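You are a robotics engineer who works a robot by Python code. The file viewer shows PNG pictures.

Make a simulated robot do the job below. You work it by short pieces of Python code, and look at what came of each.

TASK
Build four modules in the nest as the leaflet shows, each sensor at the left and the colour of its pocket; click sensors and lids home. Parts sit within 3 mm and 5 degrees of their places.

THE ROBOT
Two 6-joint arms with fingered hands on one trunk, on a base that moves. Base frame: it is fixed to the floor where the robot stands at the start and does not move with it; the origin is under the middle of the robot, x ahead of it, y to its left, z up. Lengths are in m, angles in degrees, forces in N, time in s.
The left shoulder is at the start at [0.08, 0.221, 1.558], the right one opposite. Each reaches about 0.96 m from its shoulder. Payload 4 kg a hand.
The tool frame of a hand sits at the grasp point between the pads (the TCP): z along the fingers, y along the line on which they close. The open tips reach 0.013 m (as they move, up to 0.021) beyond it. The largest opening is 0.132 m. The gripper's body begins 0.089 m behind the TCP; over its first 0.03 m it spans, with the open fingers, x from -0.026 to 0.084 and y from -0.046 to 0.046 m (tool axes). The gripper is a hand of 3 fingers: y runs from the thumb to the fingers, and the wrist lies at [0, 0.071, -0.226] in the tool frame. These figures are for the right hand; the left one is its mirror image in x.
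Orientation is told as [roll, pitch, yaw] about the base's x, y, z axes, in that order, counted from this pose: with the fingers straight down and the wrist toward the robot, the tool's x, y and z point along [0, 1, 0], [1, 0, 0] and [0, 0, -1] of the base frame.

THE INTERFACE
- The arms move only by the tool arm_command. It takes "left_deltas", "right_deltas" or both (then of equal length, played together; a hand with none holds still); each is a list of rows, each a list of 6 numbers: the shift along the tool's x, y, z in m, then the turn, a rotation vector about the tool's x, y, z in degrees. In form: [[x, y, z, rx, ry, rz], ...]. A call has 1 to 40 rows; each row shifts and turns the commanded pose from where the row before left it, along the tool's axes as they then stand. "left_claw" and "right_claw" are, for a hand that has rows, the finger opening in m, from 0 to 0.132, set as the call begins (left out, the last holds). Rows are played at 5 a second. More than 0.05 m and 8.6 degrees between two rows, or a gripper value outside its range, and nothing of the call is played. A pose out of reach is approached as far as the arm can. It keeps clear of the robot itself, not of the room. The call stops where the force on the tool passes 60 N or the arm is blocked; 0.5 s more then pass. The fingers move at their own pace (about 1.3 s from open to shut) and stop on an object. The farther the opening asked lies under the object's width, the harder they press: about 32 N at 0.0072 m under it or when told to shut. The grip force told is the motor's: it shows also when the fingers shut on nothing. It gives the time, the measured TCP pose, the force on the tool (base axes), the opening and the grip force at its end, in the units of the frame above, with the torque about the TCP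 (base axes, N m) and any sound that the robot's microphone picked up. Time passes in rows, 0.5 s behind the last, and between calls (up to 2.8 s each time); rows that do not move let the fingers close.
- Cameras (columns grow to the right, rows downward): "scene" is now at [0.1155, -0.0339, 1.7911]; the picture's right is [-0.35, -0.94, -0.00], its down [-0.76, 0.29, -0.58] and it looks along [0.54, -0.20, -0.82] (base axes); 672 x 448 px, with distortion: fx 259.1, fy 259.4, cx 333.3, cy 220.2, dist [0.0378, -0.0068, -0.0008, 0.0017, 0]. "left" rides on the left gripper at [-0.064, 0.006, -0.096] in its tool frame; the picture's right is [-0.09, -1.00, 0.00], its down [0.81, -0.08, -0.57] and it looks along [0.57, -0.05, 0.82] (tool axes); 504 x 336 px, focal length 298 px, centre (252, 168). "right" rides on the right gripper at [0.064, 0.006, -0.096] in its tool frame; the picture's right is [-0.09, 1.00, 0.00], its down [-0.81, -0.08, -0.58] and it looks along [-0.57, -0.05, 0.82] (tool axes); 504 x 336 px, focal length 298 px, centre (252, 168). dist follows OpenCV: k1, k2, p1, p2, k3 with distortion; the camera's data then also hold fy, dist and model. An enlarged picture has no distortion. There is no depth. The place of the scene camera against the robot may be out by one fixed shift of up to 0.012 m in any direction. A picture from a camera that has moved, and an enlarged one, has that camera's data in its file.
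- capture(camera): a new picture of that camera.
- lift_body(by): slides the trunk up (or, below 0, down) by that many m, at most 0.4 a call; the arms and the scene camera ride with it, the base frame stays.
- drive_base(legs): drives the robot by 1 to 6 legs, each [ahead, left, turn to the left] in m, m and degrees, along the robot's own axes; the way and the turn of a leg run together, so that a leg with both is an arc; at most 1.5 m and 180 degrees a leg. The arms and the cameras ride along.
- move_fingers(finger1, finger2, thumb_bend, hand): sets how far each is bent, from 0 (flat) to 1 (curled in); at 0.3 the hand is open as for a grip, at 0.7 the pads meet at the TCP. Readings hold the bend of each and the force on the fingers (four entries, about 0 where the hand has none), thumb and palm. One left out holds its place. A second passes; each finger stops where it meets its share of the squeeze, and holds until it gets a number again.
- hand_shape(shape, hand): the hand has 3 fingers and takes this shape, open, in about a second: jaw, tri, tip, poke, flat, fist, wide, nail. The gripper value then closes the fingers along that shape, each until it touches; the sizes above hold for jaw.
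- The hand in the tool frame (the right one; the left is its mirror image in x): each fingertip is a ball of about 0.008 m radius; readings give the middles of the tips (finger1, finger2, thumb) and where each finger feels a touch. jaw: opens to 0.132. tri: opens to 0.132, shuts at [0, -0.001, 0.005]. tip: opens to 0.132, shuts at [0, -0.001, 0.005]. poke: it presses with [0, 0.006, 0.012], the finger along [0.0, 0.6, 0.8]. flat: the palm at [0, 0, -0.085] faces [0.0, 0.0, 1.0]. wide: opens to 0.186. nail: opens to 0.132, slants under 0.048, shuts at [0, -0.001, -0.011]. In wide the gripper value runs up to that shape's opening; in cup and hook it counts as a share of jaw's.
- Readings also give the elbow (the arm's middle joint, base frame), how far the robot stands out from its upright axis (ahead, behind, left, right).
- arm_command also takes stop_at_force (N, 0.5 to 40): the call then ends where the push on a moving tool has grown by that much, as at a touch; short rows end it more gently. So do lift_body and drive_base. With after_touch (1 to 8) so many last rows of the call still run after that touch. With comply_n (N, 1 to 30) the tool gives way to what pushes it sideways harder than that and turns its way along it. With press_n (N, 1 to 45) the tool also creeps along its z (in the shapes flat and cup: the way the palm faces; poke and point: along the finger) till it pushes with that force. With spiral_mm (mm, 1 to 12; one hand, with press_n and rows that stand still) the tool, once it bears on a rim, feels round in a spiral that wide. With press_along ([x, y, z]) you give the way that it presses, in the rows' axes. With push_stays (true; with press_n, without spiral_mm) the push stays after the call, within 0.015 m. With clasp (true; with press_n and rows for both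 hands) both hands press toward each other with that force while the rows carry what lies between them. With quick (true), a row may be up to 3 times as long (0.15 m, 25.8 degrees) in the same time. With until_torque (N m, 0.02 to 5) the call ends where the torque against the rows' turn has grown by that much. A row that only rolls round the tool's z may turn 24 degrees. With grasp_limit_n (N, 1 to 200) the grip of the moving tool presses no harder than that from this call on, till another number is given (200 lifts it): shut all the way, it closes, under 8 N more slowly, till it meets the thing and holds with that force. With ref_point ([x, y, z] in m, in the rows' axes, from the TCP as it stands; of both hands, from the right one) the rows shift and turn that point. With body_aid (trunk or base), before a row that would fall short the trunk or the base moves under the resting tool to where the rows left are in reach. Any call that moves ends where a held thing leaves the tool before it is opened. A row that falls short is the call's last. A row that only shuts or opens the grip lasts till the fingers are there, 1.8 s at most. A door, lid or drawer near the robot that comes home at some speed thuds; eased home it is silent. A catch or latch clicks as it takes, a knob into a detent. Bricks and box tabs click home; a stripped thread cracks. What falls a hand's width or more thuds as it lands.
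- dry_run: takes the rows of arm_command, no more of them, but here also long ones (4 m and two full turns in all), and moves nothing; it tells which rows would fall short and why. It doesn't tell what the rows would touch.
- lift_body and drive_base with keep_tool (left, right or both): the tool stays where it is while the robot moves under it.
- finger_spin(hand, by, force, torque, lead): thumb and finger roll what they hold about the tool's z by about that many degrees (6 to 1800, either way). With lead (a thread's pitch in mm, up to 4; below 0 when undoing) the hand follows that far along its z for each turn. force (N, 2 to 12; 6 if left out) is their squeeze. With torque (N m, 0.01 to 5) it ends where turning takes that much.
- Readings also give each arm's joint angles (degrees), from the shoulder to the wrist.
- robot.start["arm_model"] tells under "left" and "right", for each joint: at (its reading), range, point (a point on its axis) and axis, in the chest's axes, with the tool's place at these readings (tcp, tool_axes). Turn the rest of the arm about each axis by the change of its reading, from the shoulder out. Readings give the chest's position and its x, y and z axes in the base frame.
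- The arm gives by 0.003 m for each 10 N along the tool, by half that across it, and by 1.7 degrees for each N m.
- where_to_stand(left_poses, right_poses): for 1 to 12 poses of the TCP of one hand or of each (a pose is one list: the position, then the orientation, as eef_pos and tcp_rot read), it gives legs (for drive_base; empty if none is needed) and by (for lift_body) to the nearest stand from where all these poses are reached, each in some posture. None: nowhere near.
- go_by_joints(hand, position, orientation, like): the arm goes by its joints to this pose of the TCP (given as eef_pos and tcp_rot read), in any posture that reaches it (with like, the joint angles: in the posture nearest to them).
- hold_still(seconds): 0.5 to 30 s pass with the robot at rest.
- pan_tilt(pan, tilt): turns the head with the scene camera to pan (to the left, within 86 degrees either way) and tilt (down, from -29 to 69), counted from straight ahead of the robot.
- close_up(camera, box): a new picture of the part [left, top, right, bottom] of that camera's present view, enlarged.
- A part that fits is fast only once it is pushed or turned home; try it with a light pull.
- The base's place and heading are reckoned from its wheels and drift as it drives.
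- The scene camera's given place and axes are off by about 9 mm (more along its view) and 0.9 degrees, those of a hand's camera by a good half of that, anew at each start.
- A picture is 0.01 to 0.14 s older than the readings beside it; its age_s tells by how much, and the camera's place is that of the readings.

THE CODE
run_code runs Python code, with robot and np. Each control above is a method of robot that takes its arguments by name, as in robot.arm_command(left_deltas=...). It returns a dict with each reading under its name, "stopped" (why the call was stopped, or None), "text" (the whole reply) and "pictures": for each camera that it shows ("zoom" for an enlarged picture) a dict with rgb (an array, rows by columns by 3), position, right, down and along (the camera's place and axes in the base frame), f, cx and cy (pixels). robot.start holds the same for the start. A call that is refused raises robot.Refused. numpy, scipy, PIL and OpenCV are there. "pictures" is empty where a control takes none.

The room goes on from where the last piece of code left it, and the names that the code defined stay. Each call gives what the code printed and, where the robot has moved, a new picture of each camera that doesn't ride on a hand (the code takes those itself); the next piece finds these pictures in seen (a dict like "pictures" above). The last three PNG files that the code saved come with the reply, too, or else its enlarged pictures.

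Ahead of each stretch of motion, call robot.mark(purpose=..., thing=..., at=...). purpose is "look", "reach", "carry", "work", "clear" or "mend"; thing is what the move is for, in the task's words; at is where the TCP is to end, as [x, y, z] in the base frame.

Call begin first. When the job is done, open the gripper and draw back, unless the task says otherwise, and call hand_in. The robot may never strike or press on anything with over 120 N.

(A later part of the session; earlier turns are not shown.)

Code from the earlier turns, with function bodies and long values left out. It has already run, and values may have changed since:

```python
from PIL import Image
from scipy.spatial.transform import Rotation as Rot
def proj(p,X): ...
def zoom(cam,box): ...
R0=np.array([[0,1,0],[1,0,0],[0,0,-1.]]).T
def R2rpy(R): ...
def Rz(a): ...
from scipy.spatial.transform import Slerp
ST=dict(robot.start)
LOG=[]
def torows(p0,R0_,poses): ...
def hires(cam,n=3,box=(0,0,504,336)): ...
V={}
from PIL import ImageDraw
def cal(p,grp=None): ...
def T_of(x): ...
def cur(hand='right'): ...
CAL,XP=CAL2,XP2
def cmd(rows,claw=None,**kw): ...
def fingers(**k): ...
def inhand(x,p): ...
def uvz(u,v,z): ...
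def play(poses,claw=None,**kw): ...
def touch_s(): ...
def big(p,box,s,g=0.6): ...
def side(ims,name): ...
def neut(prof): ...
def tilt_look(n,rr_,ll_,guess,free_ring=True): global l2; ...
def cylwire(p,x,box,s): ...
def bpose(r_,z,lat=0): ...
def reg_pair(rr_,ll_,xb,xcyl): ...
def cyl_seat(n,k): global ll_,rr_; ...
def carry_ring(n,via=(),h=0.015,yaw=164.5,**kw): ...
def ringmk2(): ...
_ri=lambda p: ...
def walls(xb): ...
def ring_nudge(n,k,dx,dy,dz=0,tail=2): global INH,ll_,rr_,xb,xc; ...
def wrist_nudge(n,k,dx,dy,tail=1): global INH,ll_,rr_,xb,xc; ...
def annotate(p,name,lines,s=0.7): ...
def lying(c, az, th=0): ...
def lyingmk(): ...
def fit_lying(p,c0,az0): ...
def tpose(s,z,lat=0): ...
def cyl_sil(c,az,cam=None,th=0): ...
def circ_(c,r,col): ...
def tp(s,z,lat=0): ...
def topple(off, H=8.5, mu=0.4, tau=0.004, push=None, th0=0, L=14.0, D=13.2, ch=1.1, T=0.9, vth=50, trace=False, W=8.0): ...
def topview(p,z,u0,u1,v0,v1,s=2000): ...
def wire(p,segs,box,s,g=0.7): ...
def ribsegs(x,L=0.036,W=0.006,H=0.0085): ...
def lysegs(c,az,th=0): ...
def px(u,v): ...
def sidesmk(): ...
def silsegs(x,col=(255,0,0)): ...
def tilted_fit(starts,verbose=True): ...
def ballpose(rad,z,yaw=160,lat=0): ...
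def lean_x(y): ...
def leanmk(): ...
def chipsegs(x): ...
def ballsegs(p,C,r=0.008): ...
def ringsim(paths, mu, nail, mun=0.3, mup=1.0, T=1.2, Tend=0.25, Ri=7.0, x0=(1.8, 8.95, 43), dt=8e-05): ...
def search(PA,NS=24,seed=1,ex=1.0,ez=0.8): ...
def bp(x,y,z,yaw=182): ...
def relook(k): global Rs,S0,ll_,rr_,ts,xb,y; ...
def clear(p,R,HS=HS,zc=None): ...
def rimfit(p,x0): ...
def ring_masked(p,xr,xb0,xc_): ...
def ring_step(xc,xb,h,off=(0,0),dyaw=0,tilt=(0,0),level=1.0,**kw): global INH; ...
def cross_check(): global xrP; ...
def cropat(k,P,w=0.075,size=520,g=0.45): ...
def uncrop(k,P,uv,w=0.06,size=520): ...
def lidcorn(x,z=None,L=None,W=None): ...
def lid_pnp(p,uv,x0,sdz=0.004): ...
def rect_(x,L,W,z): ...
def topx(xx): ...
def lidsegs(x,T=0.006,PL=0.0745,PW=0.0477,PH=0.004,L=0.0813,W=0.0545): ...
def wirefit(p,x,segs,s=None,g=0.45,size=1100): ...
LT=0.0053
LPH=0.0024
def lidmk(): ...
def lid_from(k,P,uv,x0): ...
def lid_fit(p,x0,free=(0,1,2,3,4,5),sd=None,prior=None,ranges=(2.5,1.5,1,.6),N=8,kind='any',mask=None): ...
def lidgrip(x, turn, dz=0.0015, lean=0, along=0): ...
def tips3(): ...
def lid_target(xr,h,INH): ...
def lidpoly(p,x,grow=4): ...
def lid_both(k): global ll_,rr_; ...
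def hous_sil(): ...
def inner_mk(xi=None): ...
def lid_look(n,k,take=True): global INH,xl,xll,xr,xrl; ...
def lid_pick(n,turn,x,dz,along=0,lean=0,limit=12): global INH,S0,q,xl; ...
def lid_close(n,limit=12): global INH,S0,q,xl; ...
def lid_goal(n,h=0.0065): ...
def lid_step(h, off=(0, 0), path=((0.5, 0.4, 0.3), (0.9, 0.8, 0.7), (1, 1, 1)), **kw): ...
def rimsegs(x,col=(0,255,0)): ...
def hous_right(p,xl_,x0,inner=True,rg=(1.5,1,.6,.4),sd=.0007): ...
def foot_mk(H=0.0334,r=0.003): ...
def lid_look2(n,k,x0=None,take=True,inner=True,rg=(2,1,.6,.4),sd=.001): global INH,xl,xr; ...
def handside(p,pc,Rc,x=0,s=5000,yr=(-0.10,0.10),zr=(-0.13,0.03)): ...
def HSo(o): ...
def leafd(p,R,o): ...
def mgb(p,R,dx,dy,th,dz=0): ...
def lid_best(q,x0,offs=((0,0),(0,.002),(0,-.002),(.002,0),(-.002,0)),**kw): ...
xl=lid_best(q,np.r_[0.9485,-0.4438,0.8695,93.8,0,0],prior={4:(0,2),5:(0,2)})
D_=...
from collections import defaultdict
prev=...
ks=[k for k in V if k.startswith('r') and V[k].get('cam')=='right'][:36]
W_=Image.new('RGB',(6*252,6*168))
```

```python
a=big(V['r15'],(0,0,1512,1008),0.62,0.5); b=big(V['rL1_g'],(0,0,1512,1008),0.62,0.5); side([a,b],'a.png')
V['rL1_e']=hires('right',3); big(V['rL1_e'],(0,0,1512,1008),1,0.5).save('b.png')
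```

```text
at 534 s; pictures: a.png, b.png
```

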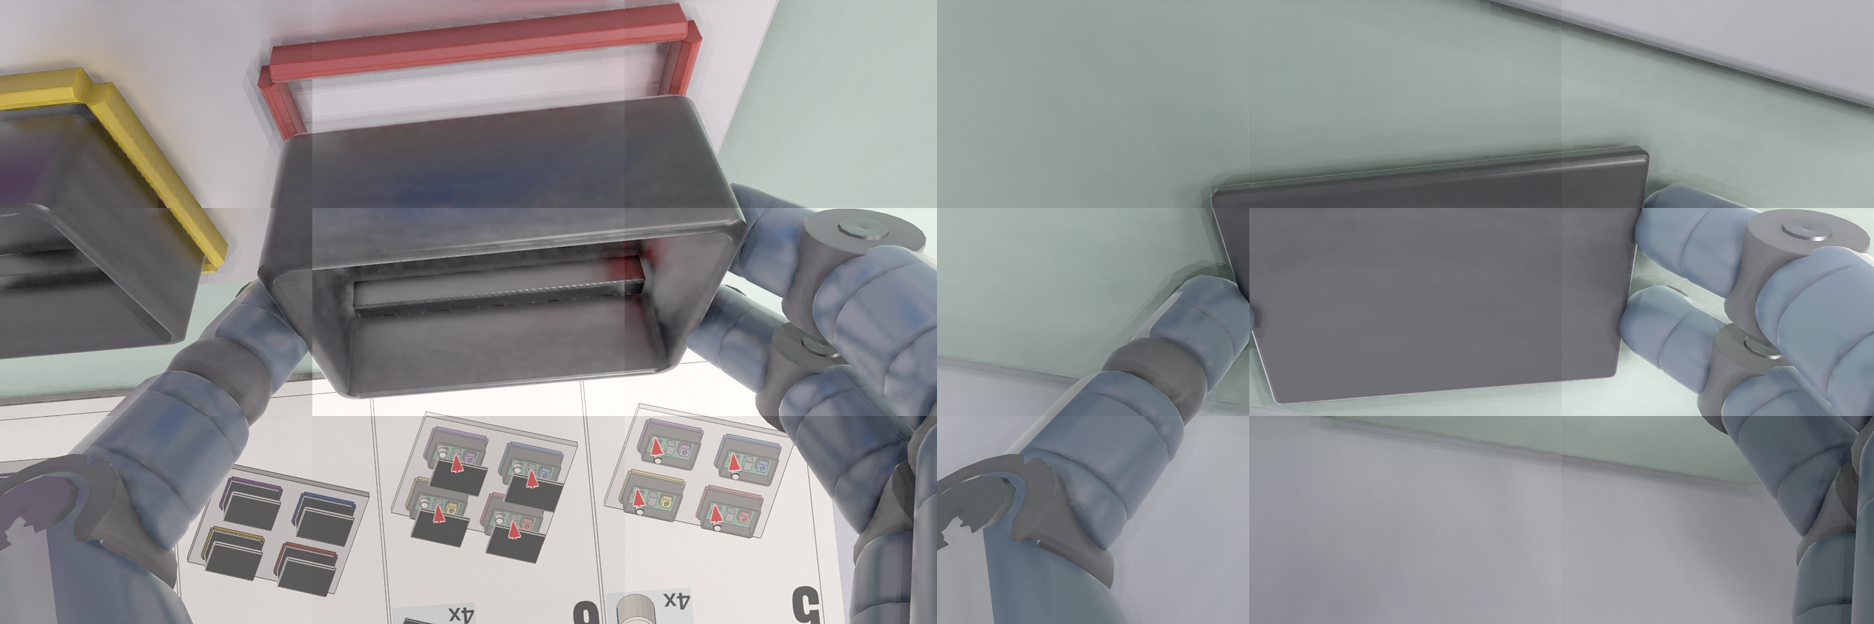

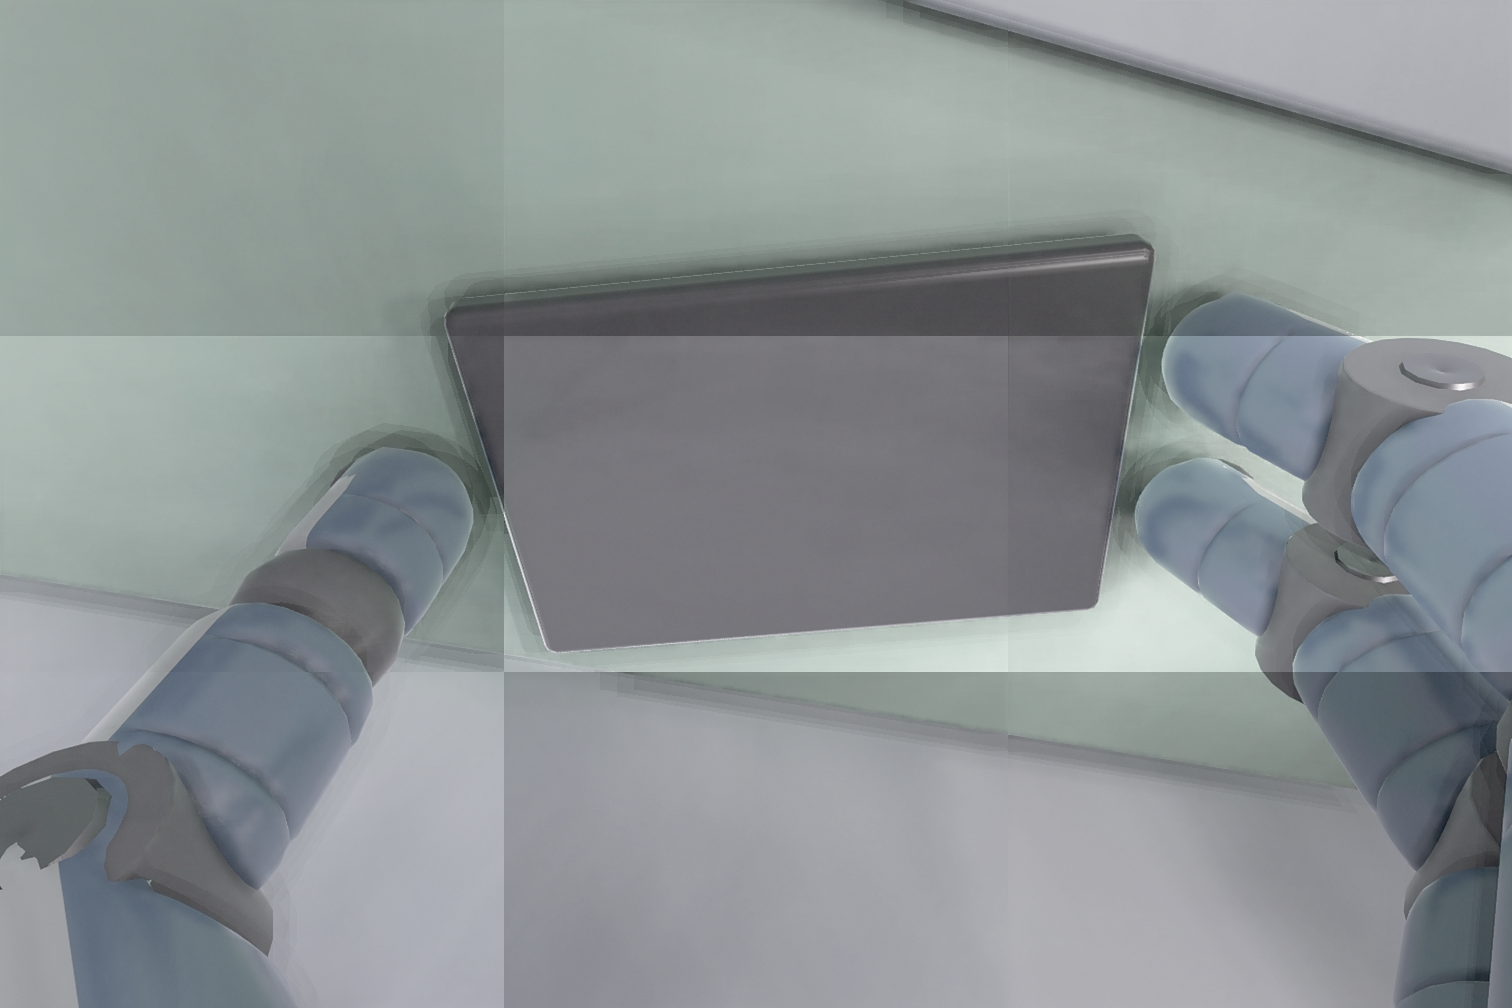

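```python
z=zoom('scene',[265,85,385,165]); z['cam']='scene'
try: zs=cal(z,'scene')
except Exception as e: print(e,CAL.keys()); zs=z
im=Image.fromarray(((z['rgb']/255.)**0.6*255).astype(np.uint8)).resize((1344,896),Image.LANCZOS); d_=ImageDraw.Draw(im)
pc,Rc=cur()
for a,r_ in HSo(0.088)[:8]:
    P=pc+Rc@np.array(a); uv=proj(zs,P)[0]*2; rr=r_/np.linalg.norm(P-zs['position'])*zs['f']*2; d_.ellipse([uv[0]-rr,uv[1]-rr,uv[0]+rr,uv[1]+rr],outline=(255,255,0))
for u,zz in ((1.0,1.05),(1.03,1.05),(1.06,1.05),(1.0,1.0),(1.03,1.0),(1.06,1.0)):
    uv=proj(zs,uvz(u,-0.03,zz))[0]*2; d_.ellipse([uv[0]-3,uv[1]-3,uv[0]+3,uv[1]+3],fill=(255,0,0)); d_.text((uv[0]+4,uv[1]),f'{u},{zz}',fill=(255,0,0))
im.save('a.png')
for l in LOG:
    if l.get('right_shape')=='fingers' and (l['right_bend'][2]<0.6 ): print(round(l['time_s'],1),l['right_bend'],np.round(np.array(l['right_fingertips'])*1000,1).tolist())
prev=None
for l in LOG:
    if l.get('right_shape')=='fingers' and l['right_bend']!=prev and l['time_s']<260: print(round(l['time_s'],1),l['right_bend'],np.round(np.array(l['right_fingertips'])*1000,1)[:,1:].tolist(),l['right_finger forces'][:2],l['right_finger forces'][4]); prev=l['right_bend']
```

```text
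'scene' dict_keys(['left', 'right', 's0', 's1'])
366.5 [0.18, 0.03, 0.33] [[12.6, 87.7, -3.1], [-11.8, 101.6, -11.6], [0.3, -69.6, 4.1]]
368.0 [0.03, 0.03, 0.33] [[11.8, 101.0, -11.0], [-11.8, 101.6, -11.6], [0.3, -69.6, 4.1]]
369.0 [0.03, 0.03, 0.33] [[11.8, 101.0, -11.0], [-11.8, 101.6, -11.6], [0.3, -69.6, 4.1]]
371.5 [0.03, 0.03, 0.33] [[11.8, 101.0, -11.0], [-11.8, 101.6, -11.6], [0.3, -69.6, 4.1]]
373.3 [0.03, 0.03, 0.32] [[11.8, 101.0, -11.0], [-11.8, 101.6, -11.6], [-0.4, -71.3, 4.3]]
374.6 [0.03, 0.03, 0.32] [[11.8, 101.0, -11.0], [-11.8, 101.6, -11.6], [-0.2, -72.5, 4.5]]
376.9 [0.03, 0.03, 0.34] [[11.8, 101.0, -11.0], [-11.8, 101.6, -11.6], [-0.3, -69.9, 3.6]]
379.3 [0.03, 0.03, 0.32] [[11.8, 101.0, -11.0], [-11.8, 101.6, -11.6], [0.4, -70.7, 5.1]]
381.2 [0.03, 0.03, 0.34] [[11.8, 101.0, -11.0], [-11.8, 101.6, -11.6], [0.7, -69.8, 4.5]]
383.1 [0.03, 0.03, 0.33] [[11.8, 101.0, -11.0], [-11.8, 101.6, -11.6], [0.7, -69.8, 4.5]]
385.1 [0.03, 0.03, 0.33] [[11.8, 101.0, -11.0], [-11.8, 101.6, -11.6], [0.7, -69.8, 4.5]]
96.9 [0.62, 0.51, 0.61] [[21.0, 5.8], [38.3, 9.1], [-23.9, 3.7]] [0.1, 0.0] 0.1
98.4 [0.62, 0.36, 0.61] [[21.0, 5.8], [62.6, 6.9], [-23.9, 3.7]] [0.0, 0.0] 0.1
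99.8 [0.62, 0.28, 0.61] [[21.0, 5.8], [76.6, 4.8], [-23.9, 3.7]] [0.1, 0.0] 0.1
101.1 [0.65, 0.28, 0.69] [[14.0, 6.3], [76.6, 4.8], [-12.9, 5.5]] [4.7, 0.0] 5.5
104.6 [0.64, 0.28, 0.7] [[16.8, 8.0], [76.6, 4.8], [-9.6, 3.5]] [6.2, 0.0] 6.8
107.1 [0.64, 0.28, 0.69] [[16.2, 7.7], [76.6, 4.8], [-9.9, 4.0]] [5.5, 0.0] 9.4
108.4 [0.63, 0.28, 0.69] [[18.9, 7.2], [76.6, 4.8], [-8.4, 2.2]] [3.0, 0.0] 3.6
109.8 [0.64, 0.28, 0.67] [[18.3, 7.1], [76.6, 4.8], [-12.1, 3.2]] [2.2, 0.1] 6.6
112.1 [0.65, 0.28, 0.66] [[16.2, 5.1], [76.6, 4.8], [-13.5, 3.6]] [0.4, 0.1] 1.5
112.9 [0.65, 0.28, 0.68] [[16.2, 5.1], [76.6, 4.8], [-10.9, 4.0]] [0.1, 0.1] 0.3
152.6 [0.64, 0.55, 0.64] [[18.0, 5.0], [32.2, 9.5], [-19.0, 4.5]] [0.0, 0.0] 0.0
158.2 [0.64, 0.14, 0.64] [[18.0, 5.0], [91.0, -4.0], [-19.0, 4.5]] [0.0, 0.0] 0.0
160.3 [0.64, 0.11, 0.64] [[18.0, 5.0], [91.5, -3.7], [-19.0, 4.5]] [0.0, 0.0] 0.4
163.5 [0.65, 0.14, 0.69] [[15.4, 7.2], [88.6, -1.0], [-9.5, 4.1]] [1.6, 0.1] 2.3
168.5 [0.61, 0.14, 0.65] [[20.0, 6.8], [88.6, -1.0], [-17.1, 3.9]] [0.0, 0.0] 0.5
171.0 [0.62, 0.14, 0.65] [[21.2, 4.6], [88.6, -1.0], [-18.8, 5.6]] [0.0, 0.0] 0.0
173.3 [0.64, 0.14, 0.69] [[16.1, 7.4], [88.6, -1.0], [-10.9, 4.5]] [0.5, 0.0] 0.5
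174.4 [0.63, 0.14, 0.67] [[19.4, 7.0], [88.6, -1.0], [-13.8, 4.1]] [0.0, 0.0] 0.0
175.2 [0.62, 0.14, 0.67] [[21.1, 5.1], [88.6, -1.0], [-13.8, 4.1]] [0.0, 0.0] 0.0
176.7 [0.65, 0.14, 0.7] [[14.8, 7.1], [88.6, -1.0], [-10.4, 5.3]] [0.9, 0.0] 0.5
177.9 [0.67, 0.14, 0.69] [[13.0, 5.8], [88.6, -1.0], [-11.8, 3.6]] [1.1, 0.0] 1.1
181.2 [0.68, 0.14, 0.69] [[11.6, 6.1], [88.6, -1.0], [-9.7, 4.2]] [0.0, 0.0] 0.0
206.5 [0.63, 0.54, 0.64] [[19.7, 4.3], [33.4, 8.0], [-18.7, 4.1]] [0.0, 0.0] 0.0
209.3 [0.63, 0.03, 0.64] [[19.7, 4.3], [101.6, -11.6], [-18.7, 4.1]] [0.1, 0.0] 0.1
211.6 [0.66, 0.03, 0.69] [[14.8, 7.4], [101.6, -11.6], [-11.2, 4.3]] [3.1, 0.0] 2.8
217.7 [0.69, 0.03, 0.69] [[11.1, 5.2], [101.6, -11.6], [-11.0, 5.5]] [1.0, 0.0] 4.1
220.2 [0.69, 0.03, 0.68] [[10.1, 5.2], [101.6, -11.6], [-10.5, 2.8]] [1.7, 0.0] 3.0
222.1 [0.69, 0.03, 0.66] [[9.3, 4.8], [101.6, -11.6], [-14.3, 4.1]] [0.0, 0.0] 1.5
224.3 [0.71, 0.03, 0.71] [[7.1, 4.5], [101.6, -11.6], [-7.9, 3.5]] [0.1, 0.1] 0.1
226.4 [0.71, 0.03, 0.7] [[6.3, 3.5], [101.6, -11.6], [-9.1, 4.1]] [0.1, 0.0] 5.5
228.0 [0.71, 0.03, 0.71] [[7.0, 4.1], [101.6, -11.6], [-8.4, 3.5]] [0.1, 0.1] 0.0
228.8 [0.63, 0.03, 0.64] [[18.3, 4.9], [101.6, -11.6], [-19.1, 3.9]] [0.0, 0.0] 0.1
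234.2 [0.66, 0.03, 0.69] [[13.9, 5.4], [101.6, -11.6], [-10.6, 5.2]] [2.0, 0.0] 2.0
235.7 [0.68, 0.03, 0.69] [[10.3, 4.7], [101.6, -11.6], [-10.5, 3.5]] [0.0, 0.0] 0.1
237.0 [0.64, 0.03, 0.64] [[18.2, 5.1], [101.6, -11.6], [-18.8, 3.7]] [0.1, 0.1] 0.1
238.5 [0.63, 0.03, 0.64] [[18.9, 5.1], [101.6, -11.6], [-18.8, 3.7]] [0.0, 0.0] 0.0
240.6 [0.66, 0.03, 0.69] [[14.0, 6.0], [101.6, -11.6], [-10.5, 4.8]] [3.2, 0.0] 3.1
245.1 [0.66, 0.03, 0.7] [[15.5, 5.0], [101.6, -11.6], [-10.4, 4.3]] [3.7, 0.0] 3.7
245.8 [0.66, 0.03, 0.68] [[14.2, 6.5], [101.6, -11.6], [-12.1, 4.2]] [1.8, 0.0] 2.5
247.5 [0.65, 0.03, 0.68] [[15.7, 5.8], [101.6, -11.6], [-12.1, 4.2]] [0.6, 0.0] 1.0
248.8 [0.65, 0.03, 0.66] [[15.7, 5.8], [101.6, -11.6], [-14.4, 4.9]] [1.2, 0.0] 1.7
250.6 [0.72, 0.03, 0.71] [[4.9, 3.7], [101.6, -11.6], [-3.1, 3.1]] [0.0, 0.0] 0.0
252.8 [0.71, 0.03, 0.72] [[4.9, 3.7], [101.6, -11.6], [-2.7, 2.2]] [0.1, 0.1] 5.4
253.9 [0.72, 0.03, 0.71] [[4.9, 3.7], [101.6, -11.6], [-2.7, 2.2]] [0.0, 0.0] 0.0
254.8 [0.63, 0.03, 0.64] [[18.2, 5.7], [101.6, -11.6], [-18.4, 4.0]] [0.1, 0.0] 0.0
at 534 s; pictures: a.png
```

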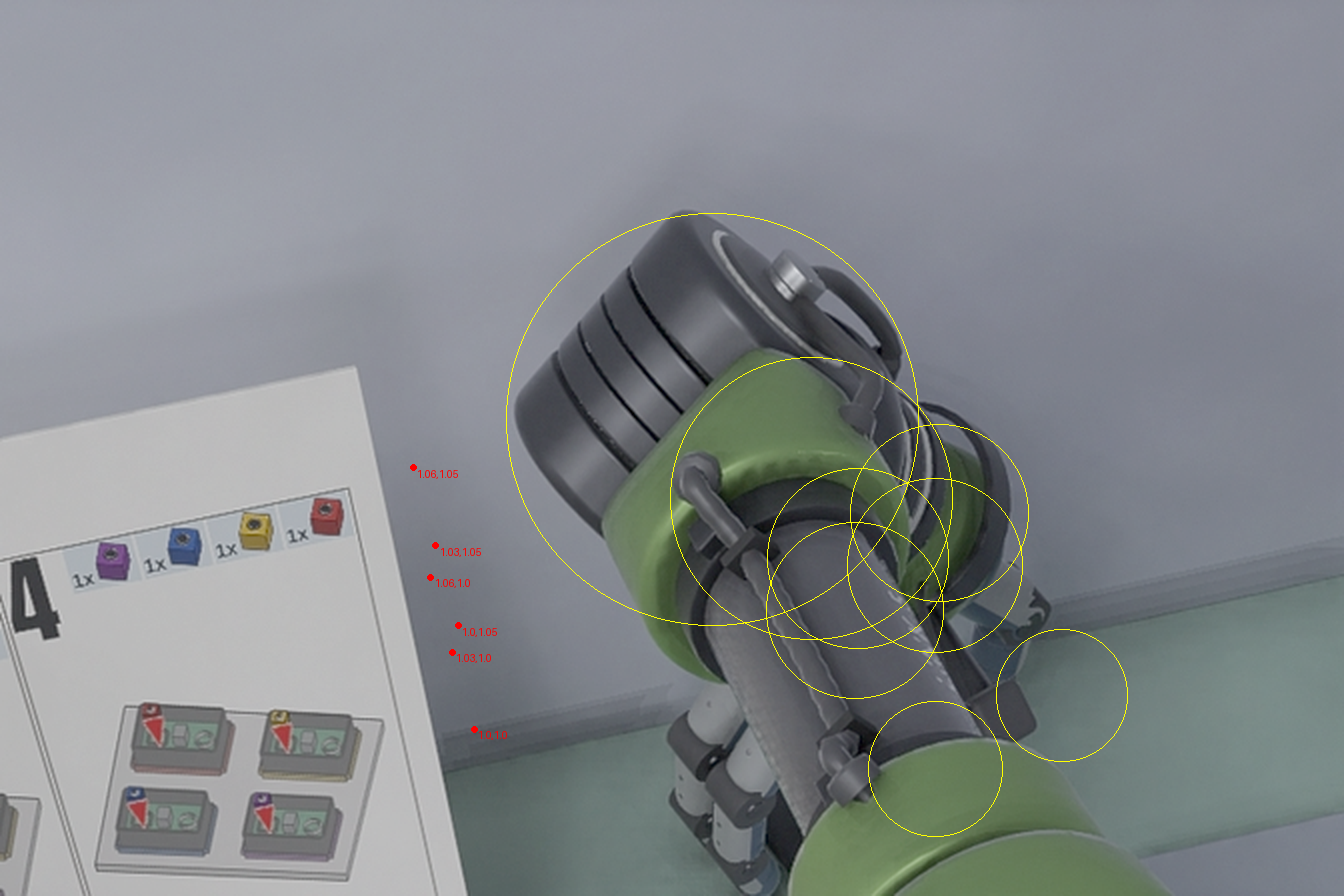

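```python
q=cal(V['rL1_e']); xl=lid_best(q,xl,prior={4:(0,.5),5:(0,.5)}); S0=T_of(xl); print(xl,tips3())
p0,R_=cur(); ex=Rz(xl[3])[:,0]
RA=Rz(xl[3])@Rot.from_euler('y',-3.0,degrees=True).as_matrix()@R0
print('thumb z',(RA@[0,-0.075,0])[2],R2rpy(RA))
ztab=(p0+R_@[0,-0.059,0.01315])[2]; print('table',ztab)
pA=np.r_[(xl[:3]+ex*0.0245-RA@[0,0,0.006])[:2],0]; pA[2]=ztab-(RA@[0,-0.075,0.0121])[2]; print(pA,pA-p0,leafd(pA,RA,0.132))
Rm=Slerp([0,1],Rot.from_matrix([R_,RA]))
P=[(np.r_[(p0+(pA-p0)*a)[:2],z_],Rm(a).as_matrix()) for a,z_ in ((0,p0[2]+0.003),(0,p0[2]+0.0055),(0.1,p0[2]+0.007),(0.35,pA[2]+0.0065),(0.65,pA[2]+0.006),(0.9,pA[2]+0.005),(1,pA[2]+0.004))]
robot.mark(purpose='reach',thing='last lid (grip with the thumb straight)',at=[float(a) for a in pA])
r=play(P,0.132); print(tips3(),(cur()[0]-pA)*1000)
p0,R_=cur(); h=(p0-pA)[2]; r=cmd(torows(p0,R_,[(pA+[0,0,a],RA) for a in np.arange(h-0.0012,-0.0016,-0.0012)]),stop_at_force=1.5); print(tips3(),touch_s(),(cur()[0]-pA)*1000)
V['rL1_f']=hires('right',3); q=cal(V['rL1_f']); xl=lid_best(q,xl,prior={4:(0,.5),5:(0,.5)}); S0=T_of(xl); print(xl,tips3())
side([wirefit(q,None,lidsegs(xl,LT,PH=LPH),size=900),big(q,(0,0,1512,1008),0.55,0.6)],'a.png')
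```

```text
[140, 139, 107, 140, 123]
[ 0.9479 -0.4432  0.87   93.5712  0.1956 -0.0453] [[51.8, 12.9, 0.3], [51.1, -11.9, 0.1], [-53.2, -0.1, 0.9]]
thumb z -0.003925196718220787 [ 0.     -3.     93.5712]
table 0.8610480869085768
[ 0.9464 -0.4191  0.8771] [-0.0016  0.0245  0.0023] leaflet 22(7) right wall 372(13) back wall 33(7) 42(j5,el55)
rows 7 ik ((np.float64(41.8), 5, 6), array([ 14.,  23.,   0.,  56., -38., -73., -94.]))
t 535.6 stopped None | pos [0.946, -0.4188, 0.8767] rot [0.0, -3.4, 93.8] F [0.1, 0.4, 0.1] open 0.132 grip 0.1 q [14.5, 21.6, 0.0, 58.1, -37.1, -73.3, -95.0]
  extra {"right joints allow a turn about the tool's z of": [60.0, -60.0]}
  tips [[0.012, 0.073, 0.0048], [-0.0119, 0.075, 0.0048], [-0.0008, -0.0757, 0.004]] ff [0.1, 0.1, 0.0, 0.0, 0.3, 0.0]
[[97.5, 13.7, 7.3], [99.6, -10.2, 7.4], [-50.9, 0.2, -0.6]] [-1.3822  0.1543  0.7975]
t 536.3 stopped None | pos [0.9465, -0.4197, 0.8773] rot [0.1, -3.3, 93.3] F [-0.6, 0.4, 1.0] open 0.132 grip 0.2 q [14.4, 22.1, 0.0, 57.1, -37.3, -73.4, -94.3]
  extra {'right_touch': [None, None, [0.0003, -0.076, 0.0121]], "right joints allow a turn about the tool's z of": [60.0, -60.0]}
  tips [[0.012, 0.073, 0.0048], [-0.0119, 0.075, 0.0048], [-0.0008, -0.0757, 0.004]] ff [0.0, 0.1, 0.0, 0.0, 1.2, 0.1]
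[[98.2, 11.2, 5.7], [100.1, -12.7, 5.9], [-50.3, -0.9, -2.2]] [None, None, array([-50.2,   0.2, -10.3])] [ 0.4194  0.8232 -0.7874]
[93, 128, 90, 134, 92]
[ 0.9472 -0.4422  0.869  93.4808  0.2458  0.0331] [[97.1, 10.8, 6.9], [99.0, -13.1, 7.0], [-51.4, -1.6, -1.3]]
at 536 s; pictures: scene, a.png
```

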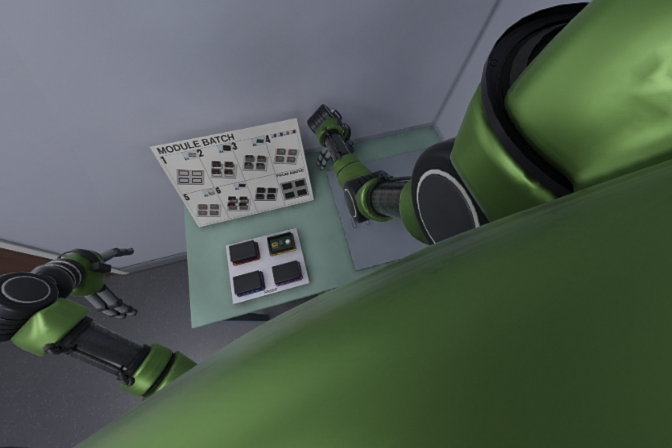

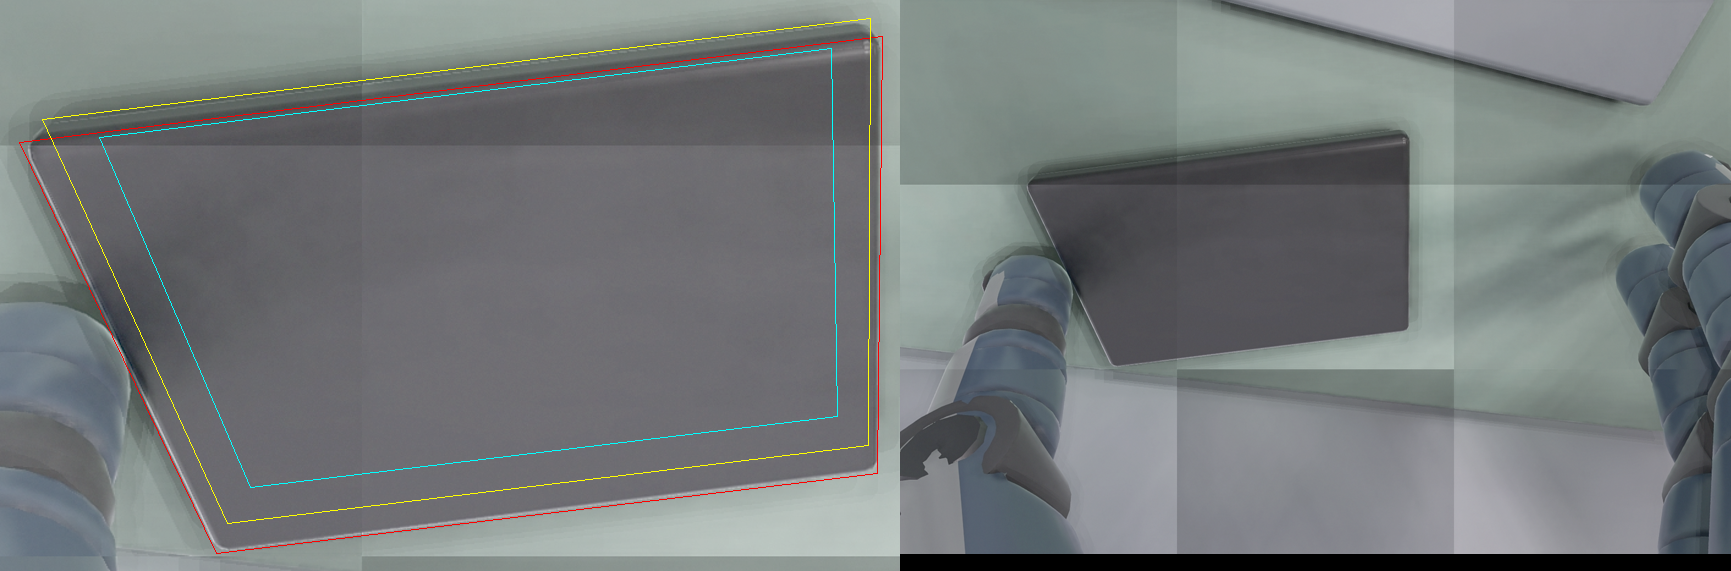

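```python
r=fingers(finger1=0.70,finger2=0.70,thumb_bend=0.325)
def angs():
    T_=np.array(ST['right_fingertips']); to=LOG[-1].get('right_touch') or [None]*3
    return [None if not t else (round(float(np.degrees(np.arctan2(t[2]-T_[i,2],abs(t[1]-T_[i,1]))))),np.round((np.array(t)-T_[i])*1000,1).tolist()) for i,t in enumerate(to)]
print(angs())
V['rL1_g2']=hires('right',3); q=cal(V['rL1_g2']); xl=lid_best(q,xl,prior={4:(0,1),5:(0,1)}); S0=T_of(xl); INH=inhand(xl,q); print(xl,tips3(),touch_s(),INH[0]*1000)
side([wirefit(q,None,lidsegs(xl,LT,PH=LPH),size=900),big(q,(0,0,1512,1008),0.55,0.6)],'a.png')
```

```text
t 537.7 stopped None | pos [0.947, -0.4193, 0.8778] rot [0.0, -3.5, 93.3] F [-0.2, 1.1, 2.6] open 0.1068 grip 1.6 q [14.5, 22.2, 0.0, 57.1, -37.1, -73.4, -94.4]
  extra {'left_mean force': [0.12, -0.06, -0.01], 'right_mean force': [-0.29, 0.13, 1.17], 'right_touch': [[0.011, 0.0518, 0.0198], [-0.0118, 0.051, 0.0207], None]}
  tips [[0.0114, 0.0484, 0.0117], [-0.0115, 0.0473, 0.0118], [0.0004, -0.0727, 0.0022]] bend [0.45, 0.45, 0.32] ff [1.6, 1.2, 0.1, 0.0, 0.2, 0.0]
[(67, [-0.4, 3.4, 8.1]), (67, [-0.3, 3.7, 8.9]), None]
[103, 135, 72, 115, 98]
[ 0.9463 -0.4407  0.87   93.5772  0.6793  0.1354] [[70.9, 9.4, -0.2], [69.7, -13.5, -0.1], [-50.6, -1.1, 1.4]] [array([74.9,  8.8, -8. ]), array([ 74. , -14. ,  -8.7]), None] [  1.7092 -22.3311   6.9483]
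at 538 s; pictures: scene, a.png
```

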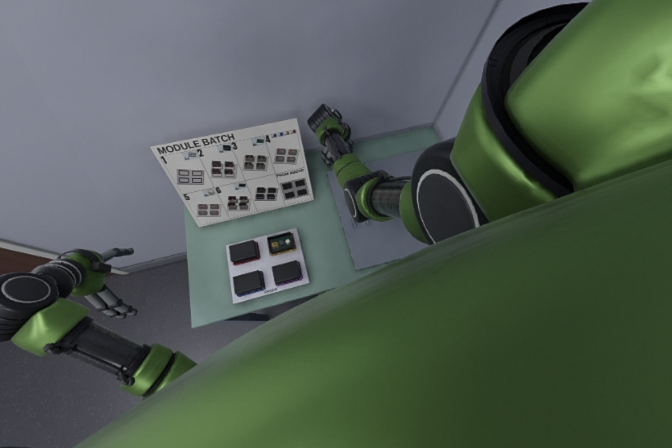

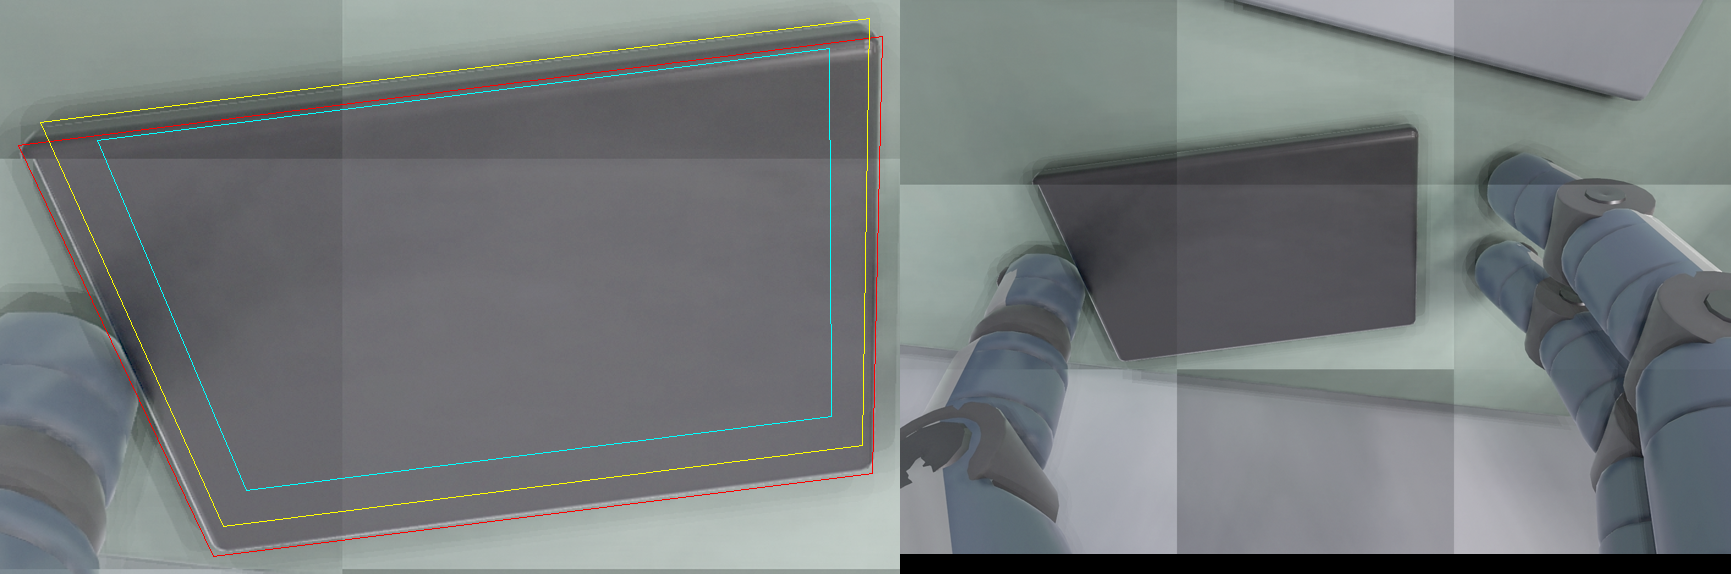

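```python
r=fingers(finger1=0.70,finger2=0.70); print(angs())
V['rL1_g3']=hires('right',3); q=cal(V['rL1_g3']); xl=lid_best(q,xl,prior={4:(0,1),5:(0,1)}); S0=T_of(xl); INH=inhand(xl,q); print(xl,tips3(),touch_s(),INH[0]*1000)
side([wirefit(q,None,lidsegs(xl,LT,PH=LPH),size=900),big(q,(0,0,1512,1008),0.55,0.6)],'a.png')
```

```text
t 538.9 stopped None | pos [0.9475, -0.42, 0.8776] rot [-0.3, -3.6, 93.1] F [0.1, -0.7, 5.6] open 0.0949 grip 3.3 q [14.6, 22.1, 0.0, 57.5, -37.0, -73.4, -94.5]
  extra {'left_mean force': [0.26, 0.04, -0.01], 'right_mean force': [0.12, 0.82, 5.02], 'right_touch': [[0.0132, 0.0401, 0.0212], [-0.0092, 0.0371, 0.0213], None]}
  tips [[0.0116, 0.0372, 0.0113], [-0.0113, 0.0349, 0.0123], [-0.0008, -0.0717, 0.0041]] bend [0.51, 0.52, 0.32] ff [4.5, 1.4, 0.1, 0.1, 0.1, 0.0]
[(74, [1.6, 2.9, 9.9]), (76, [2.1, 2.2, 9.0]), None]
[137, 116, 135, 107, 122]
[ 0.9483 -0.4409  0.8704 93.698   0.2477  0.035 ] [[58.4, 9.4, 0.2], [56.0, -13.5, -0.8], [-50.9, -2.3, 0.5]] [array([61.9, 10.9, -9.5]), array([ 58.8, -11.5,  -9.6]), None] [  1.8075 -20.9922   7.8608]
at 539 s; pictures: scene, a.png
```

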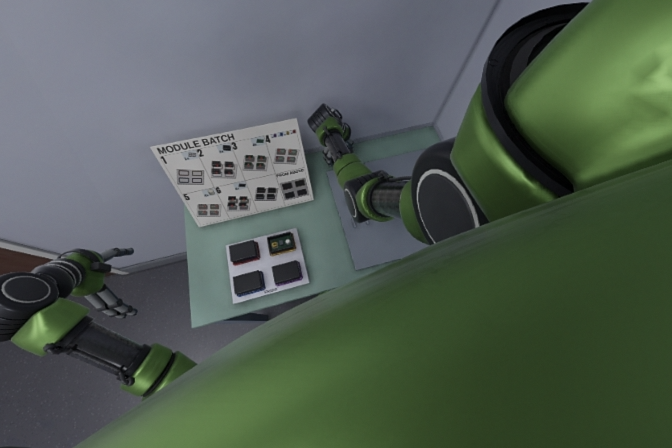

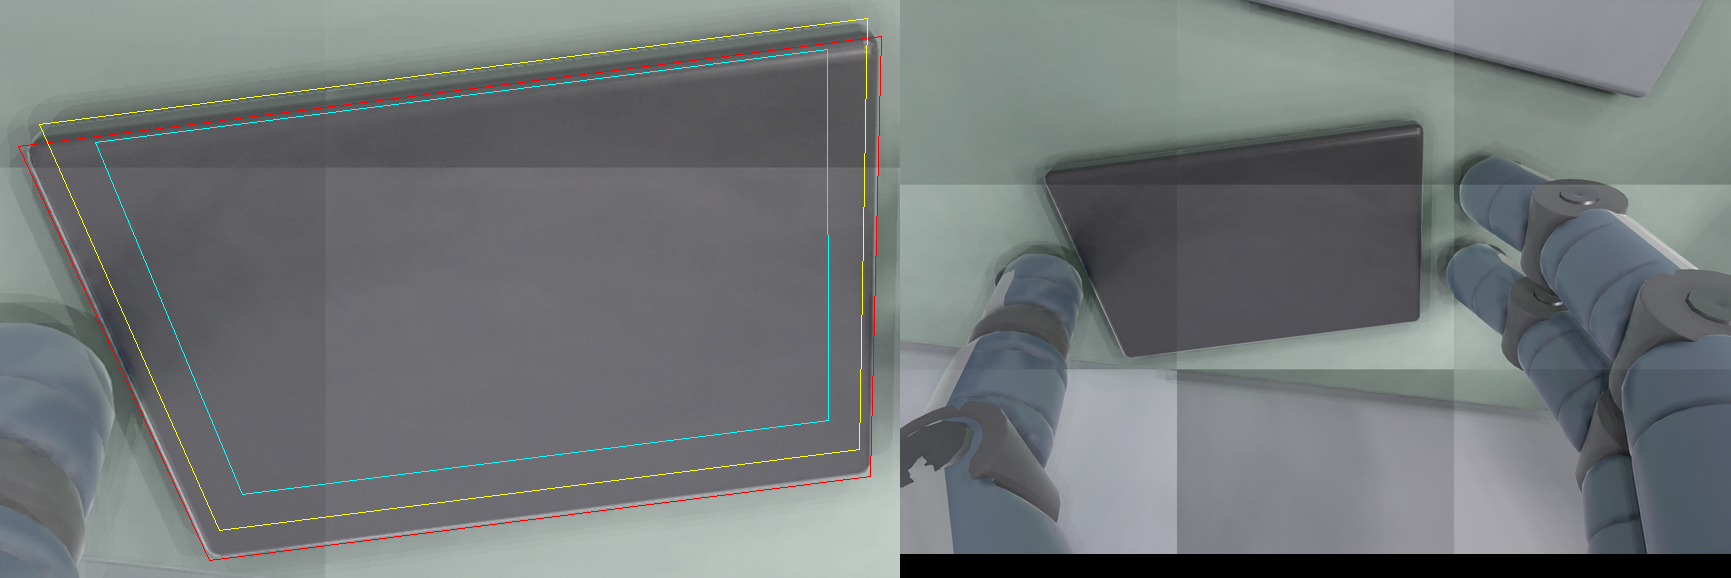

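```python
r=fingers(finger1=0.595,finger2=0.595); print(angs())
if max(r['right_fingertips'][0][1],r['right_fingertips'][1][1])>0.029:
    r=cmd([[0.,0.,0.,-0.7,0.,0.],[0.]*6],ref_point=[0,-0.072,0.012]); print(angs(),r['right_bend'],r['right_shape'])
V['rL1_g4']=hires('right',3); q=cal(V['rL1_g4']); xl=lid_best(q,xl,prior={4:(0,1),5:(0,1)}); S0=T_of(xl); INH=inhand(xl,q); print(xl,tips3(),touch_s(),INH[0]*1000)
side([wirefit(q,None,lidsegs(xl,LT,PH=LPH),size=900),big(q,(0,0,1512,1008),0.55,0.6)],'a.png')
```

```text
t 540.3 stopped None | pos [0.9492, -0.4207, 0.8772] rot [-0.2, -3.1, 93.2] F [1.0, -0.5, 2.2] open 0.0982 grip 0.2 q [14.4, 22.0, 0.0, 57.3, -37.5, -73.2, -94.0]
  extra {'left_mean force': [-0.08, 0.2, -0.15], 'right_mean force': [0.86, -0.47, 3.84], 'right_touch': [None, [-0.0106, 0.0419, 0.0186], None]}
  tips [[0.0123, 0.0411, 0.0092], [-0.0121, 0.0395, 0.0091], [-0.0003, -0.0723, 0.0036]] bend [0.49, 0.5, 0.33] ff [0.0, 1.6, 0.0, 0.0, 0.2, 0.0]
[None, (76, [1.5, 2.4, 9.5]), None]
t 541.0 stopped None | pos [0.9469, -0.4196, 0.8768] rot [-0.1, -3.8, 93.3] F [0.2, 0.6, 2.1] open 0.0996 grip 0.6 q [14.6, 22.1, 0.0, 57.4, -36.8, -73.3, -94.6]
  extra {'right_touch': [None, None, [0.0, -0.0713, 0.0117]], "right joints allow a turn about the tool's z of": [60.0, -60.0]}
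  tips [[0.0122, 0.0431, 0.0089], [-0.0126, 0.0413, 0.0089], [-0.0002, -0.0723, 0.0038]] ff [0.0, 0.0, 0.1, 0.0, 1.7, 0.0]
[None, None, (83, [0.2, 1.0, 7.9])] [0.49, 0.5, 0.32] fingers
[74, 111, 39, 93, 63]
[ 0.9453 -0.4403  0.8728 93.5766 -0.203   0.2505] [[65.2, 10.4, -1.9], [63.3, -14.4, -2.1], [-50.4, -1.4, -5.0]] [None, None, array([-48.8,  -1.2, -12.8])] [  1.4726 -21.7215   2.3717]
at 541 s; pictures: scene, a.png
```

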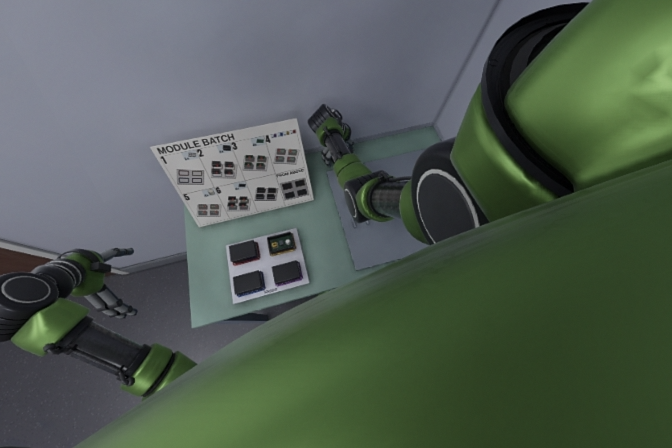

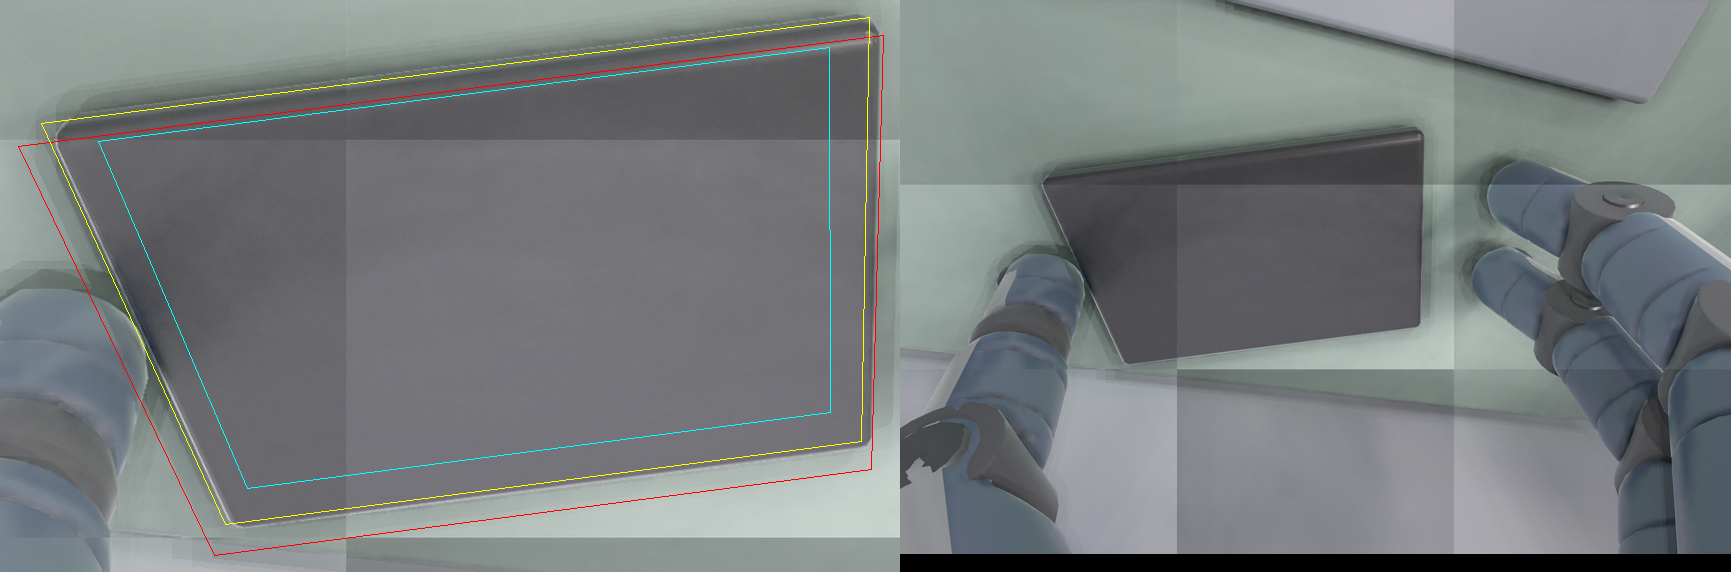

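```python
r=fingers(finger1=0.70,finger2=0.70); print(angs())
V['rL1_g5']=hires('right',3); q=cal(V['rL1_g5']); xl=lid_best(q,np.r_[0.9472,-0.4425,0.8695,93.5,0,0],offs=((0,0),(0,.002),(0,-.002),(.002,0),(-.002,0),(-.004,0)),prior={4:(0,1),5:(0,1)}); S0=T_of(xl); INH=inhand(xl,q); print(xl,tips3(),touch_s(),INH[0]*1000)
side([wirefit(q,None,lidsegs(xl,LT,PH=LPH),size=900),big(q,(0,0,1512,1008),0.55,0.6)],'a.png')
```

```text
t 542.4 stopped None | pos [0.9467, -0.4199, 0.8763] rot [-0.1, -3.9, 93.2] F [0.3, 0.2, 0.1] open 0.0811 grip 3.7 q [14.7, 22.1, 0.0, 57.2, -36.8, -73.3, -94.6]
  extra {'left_mean force': [-0.28, 0.16, -0.02], 'right_mean force': [0.22, 0.52, 1.39], 'right_touch': [[0.0111, 0.0142, 0.0087], [-0.0119, 0.0141, 0.0093], [0.0001, -0.069, 0.0037]]}
  tips [[0.0125, 0.0202, 0.0069], [-0.0124, 0.0206, 0.0066], [0.0006, -0.0744, 0.0032]] bend [0.62, 0.62, 0.32] ff [1.9, 2.1, 0.0, 0.1, 4.3, 0.0]
[(17, [-1.4, -6.0, 1.8]), (23, [0.5, -6.5, 2.7]), (5, [-0.5, 5.4, 0.5])]
[88, 92, 48, 84, 112, 97]
[ 0.9467 -0.4456  0.8688 93.6025  1.7588  0.4164] [[47.2, 12.2, 1.7], [47.5, -12.7, 2.8], [-47.4, 0.7, -1.3]] [array([41.4, 10.7, -0.5]), array([ 41.2, -12.3,  -0.4]), array([-42. ,   0.2,  -1.4])] [  0.1253 -27.0004   5.4681]
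at 542 s; pictures: scene, a.png
```

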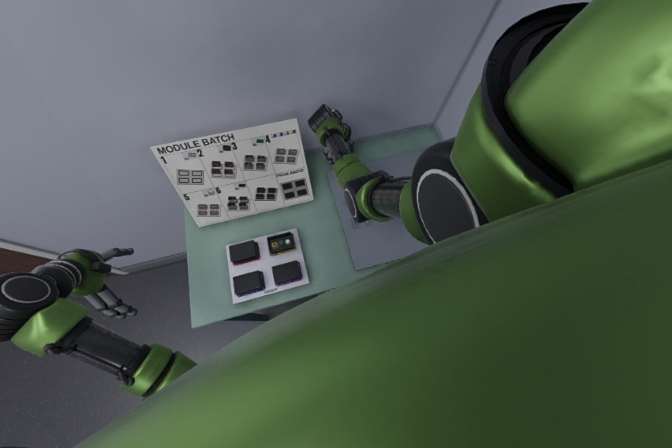

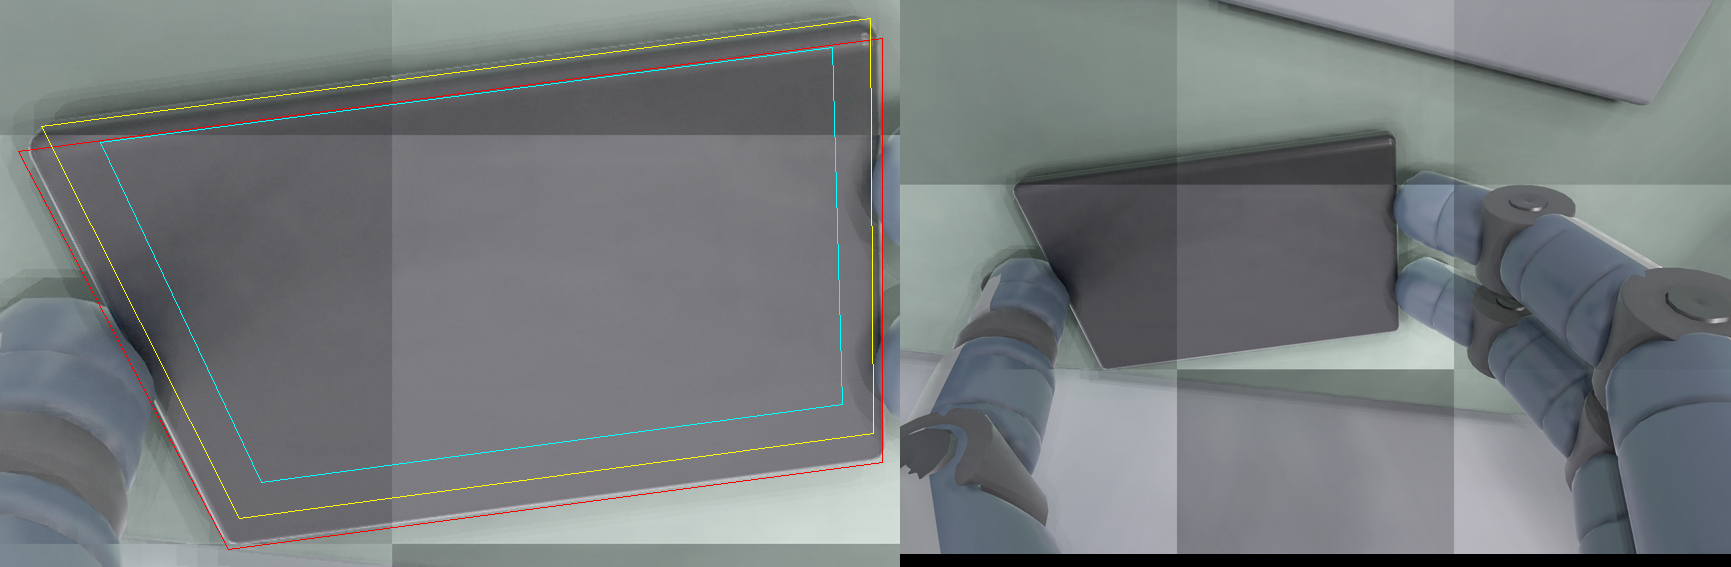

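```python
r=cmd([[0.,0.,0.,0.5,0.,0.],[0.]*6,[0.]*6,[0.]*6],ref_point=[0,-0.074,0.012],press_n=8); print(angs(),r['right_bend'],r['right_shape'])
```

```text
t 543.6 stopped None | pos [0.9469, -0.4199, 0.8763] rot [-0.3, -3.2, 93.2] F [-1.6, 0.7, 8.4] open 0.0806 grip 8.0 q [14.4, 22.1, 0.0, 56.9, -37.6, -72.9, -93.6]
  extra {'left_mean force': [-0.14, -0.19, -0.06], 'right_mean force': [-1.78, 0.61, 7.19], 'right_touch': [[0.0119, 0.0175, 0.0103], [-0.0115, 0.0166, 0.0103], [-0.0005, -0.0676, 0.005]], "right joints allow a turn about the tool's z of": [50.0, -60.0]}
  tips [[0.0122, 0.0209, 0.0066], [-0.0124, 0.0206, 0.0066], [-0.0006, -0.074, 0.0039]] ff [4.7, 4.0, 0.0, 0.0, 7.5, 0.0]
[(47, [-0.3, -3.4, 3.7]), (43, [0.9, -4.0, 3.7]), (10, [0.1, 6.4, 1.1])] [0.62, 0.61, 0.31] fingers
at 544 s; pictures: scene
```

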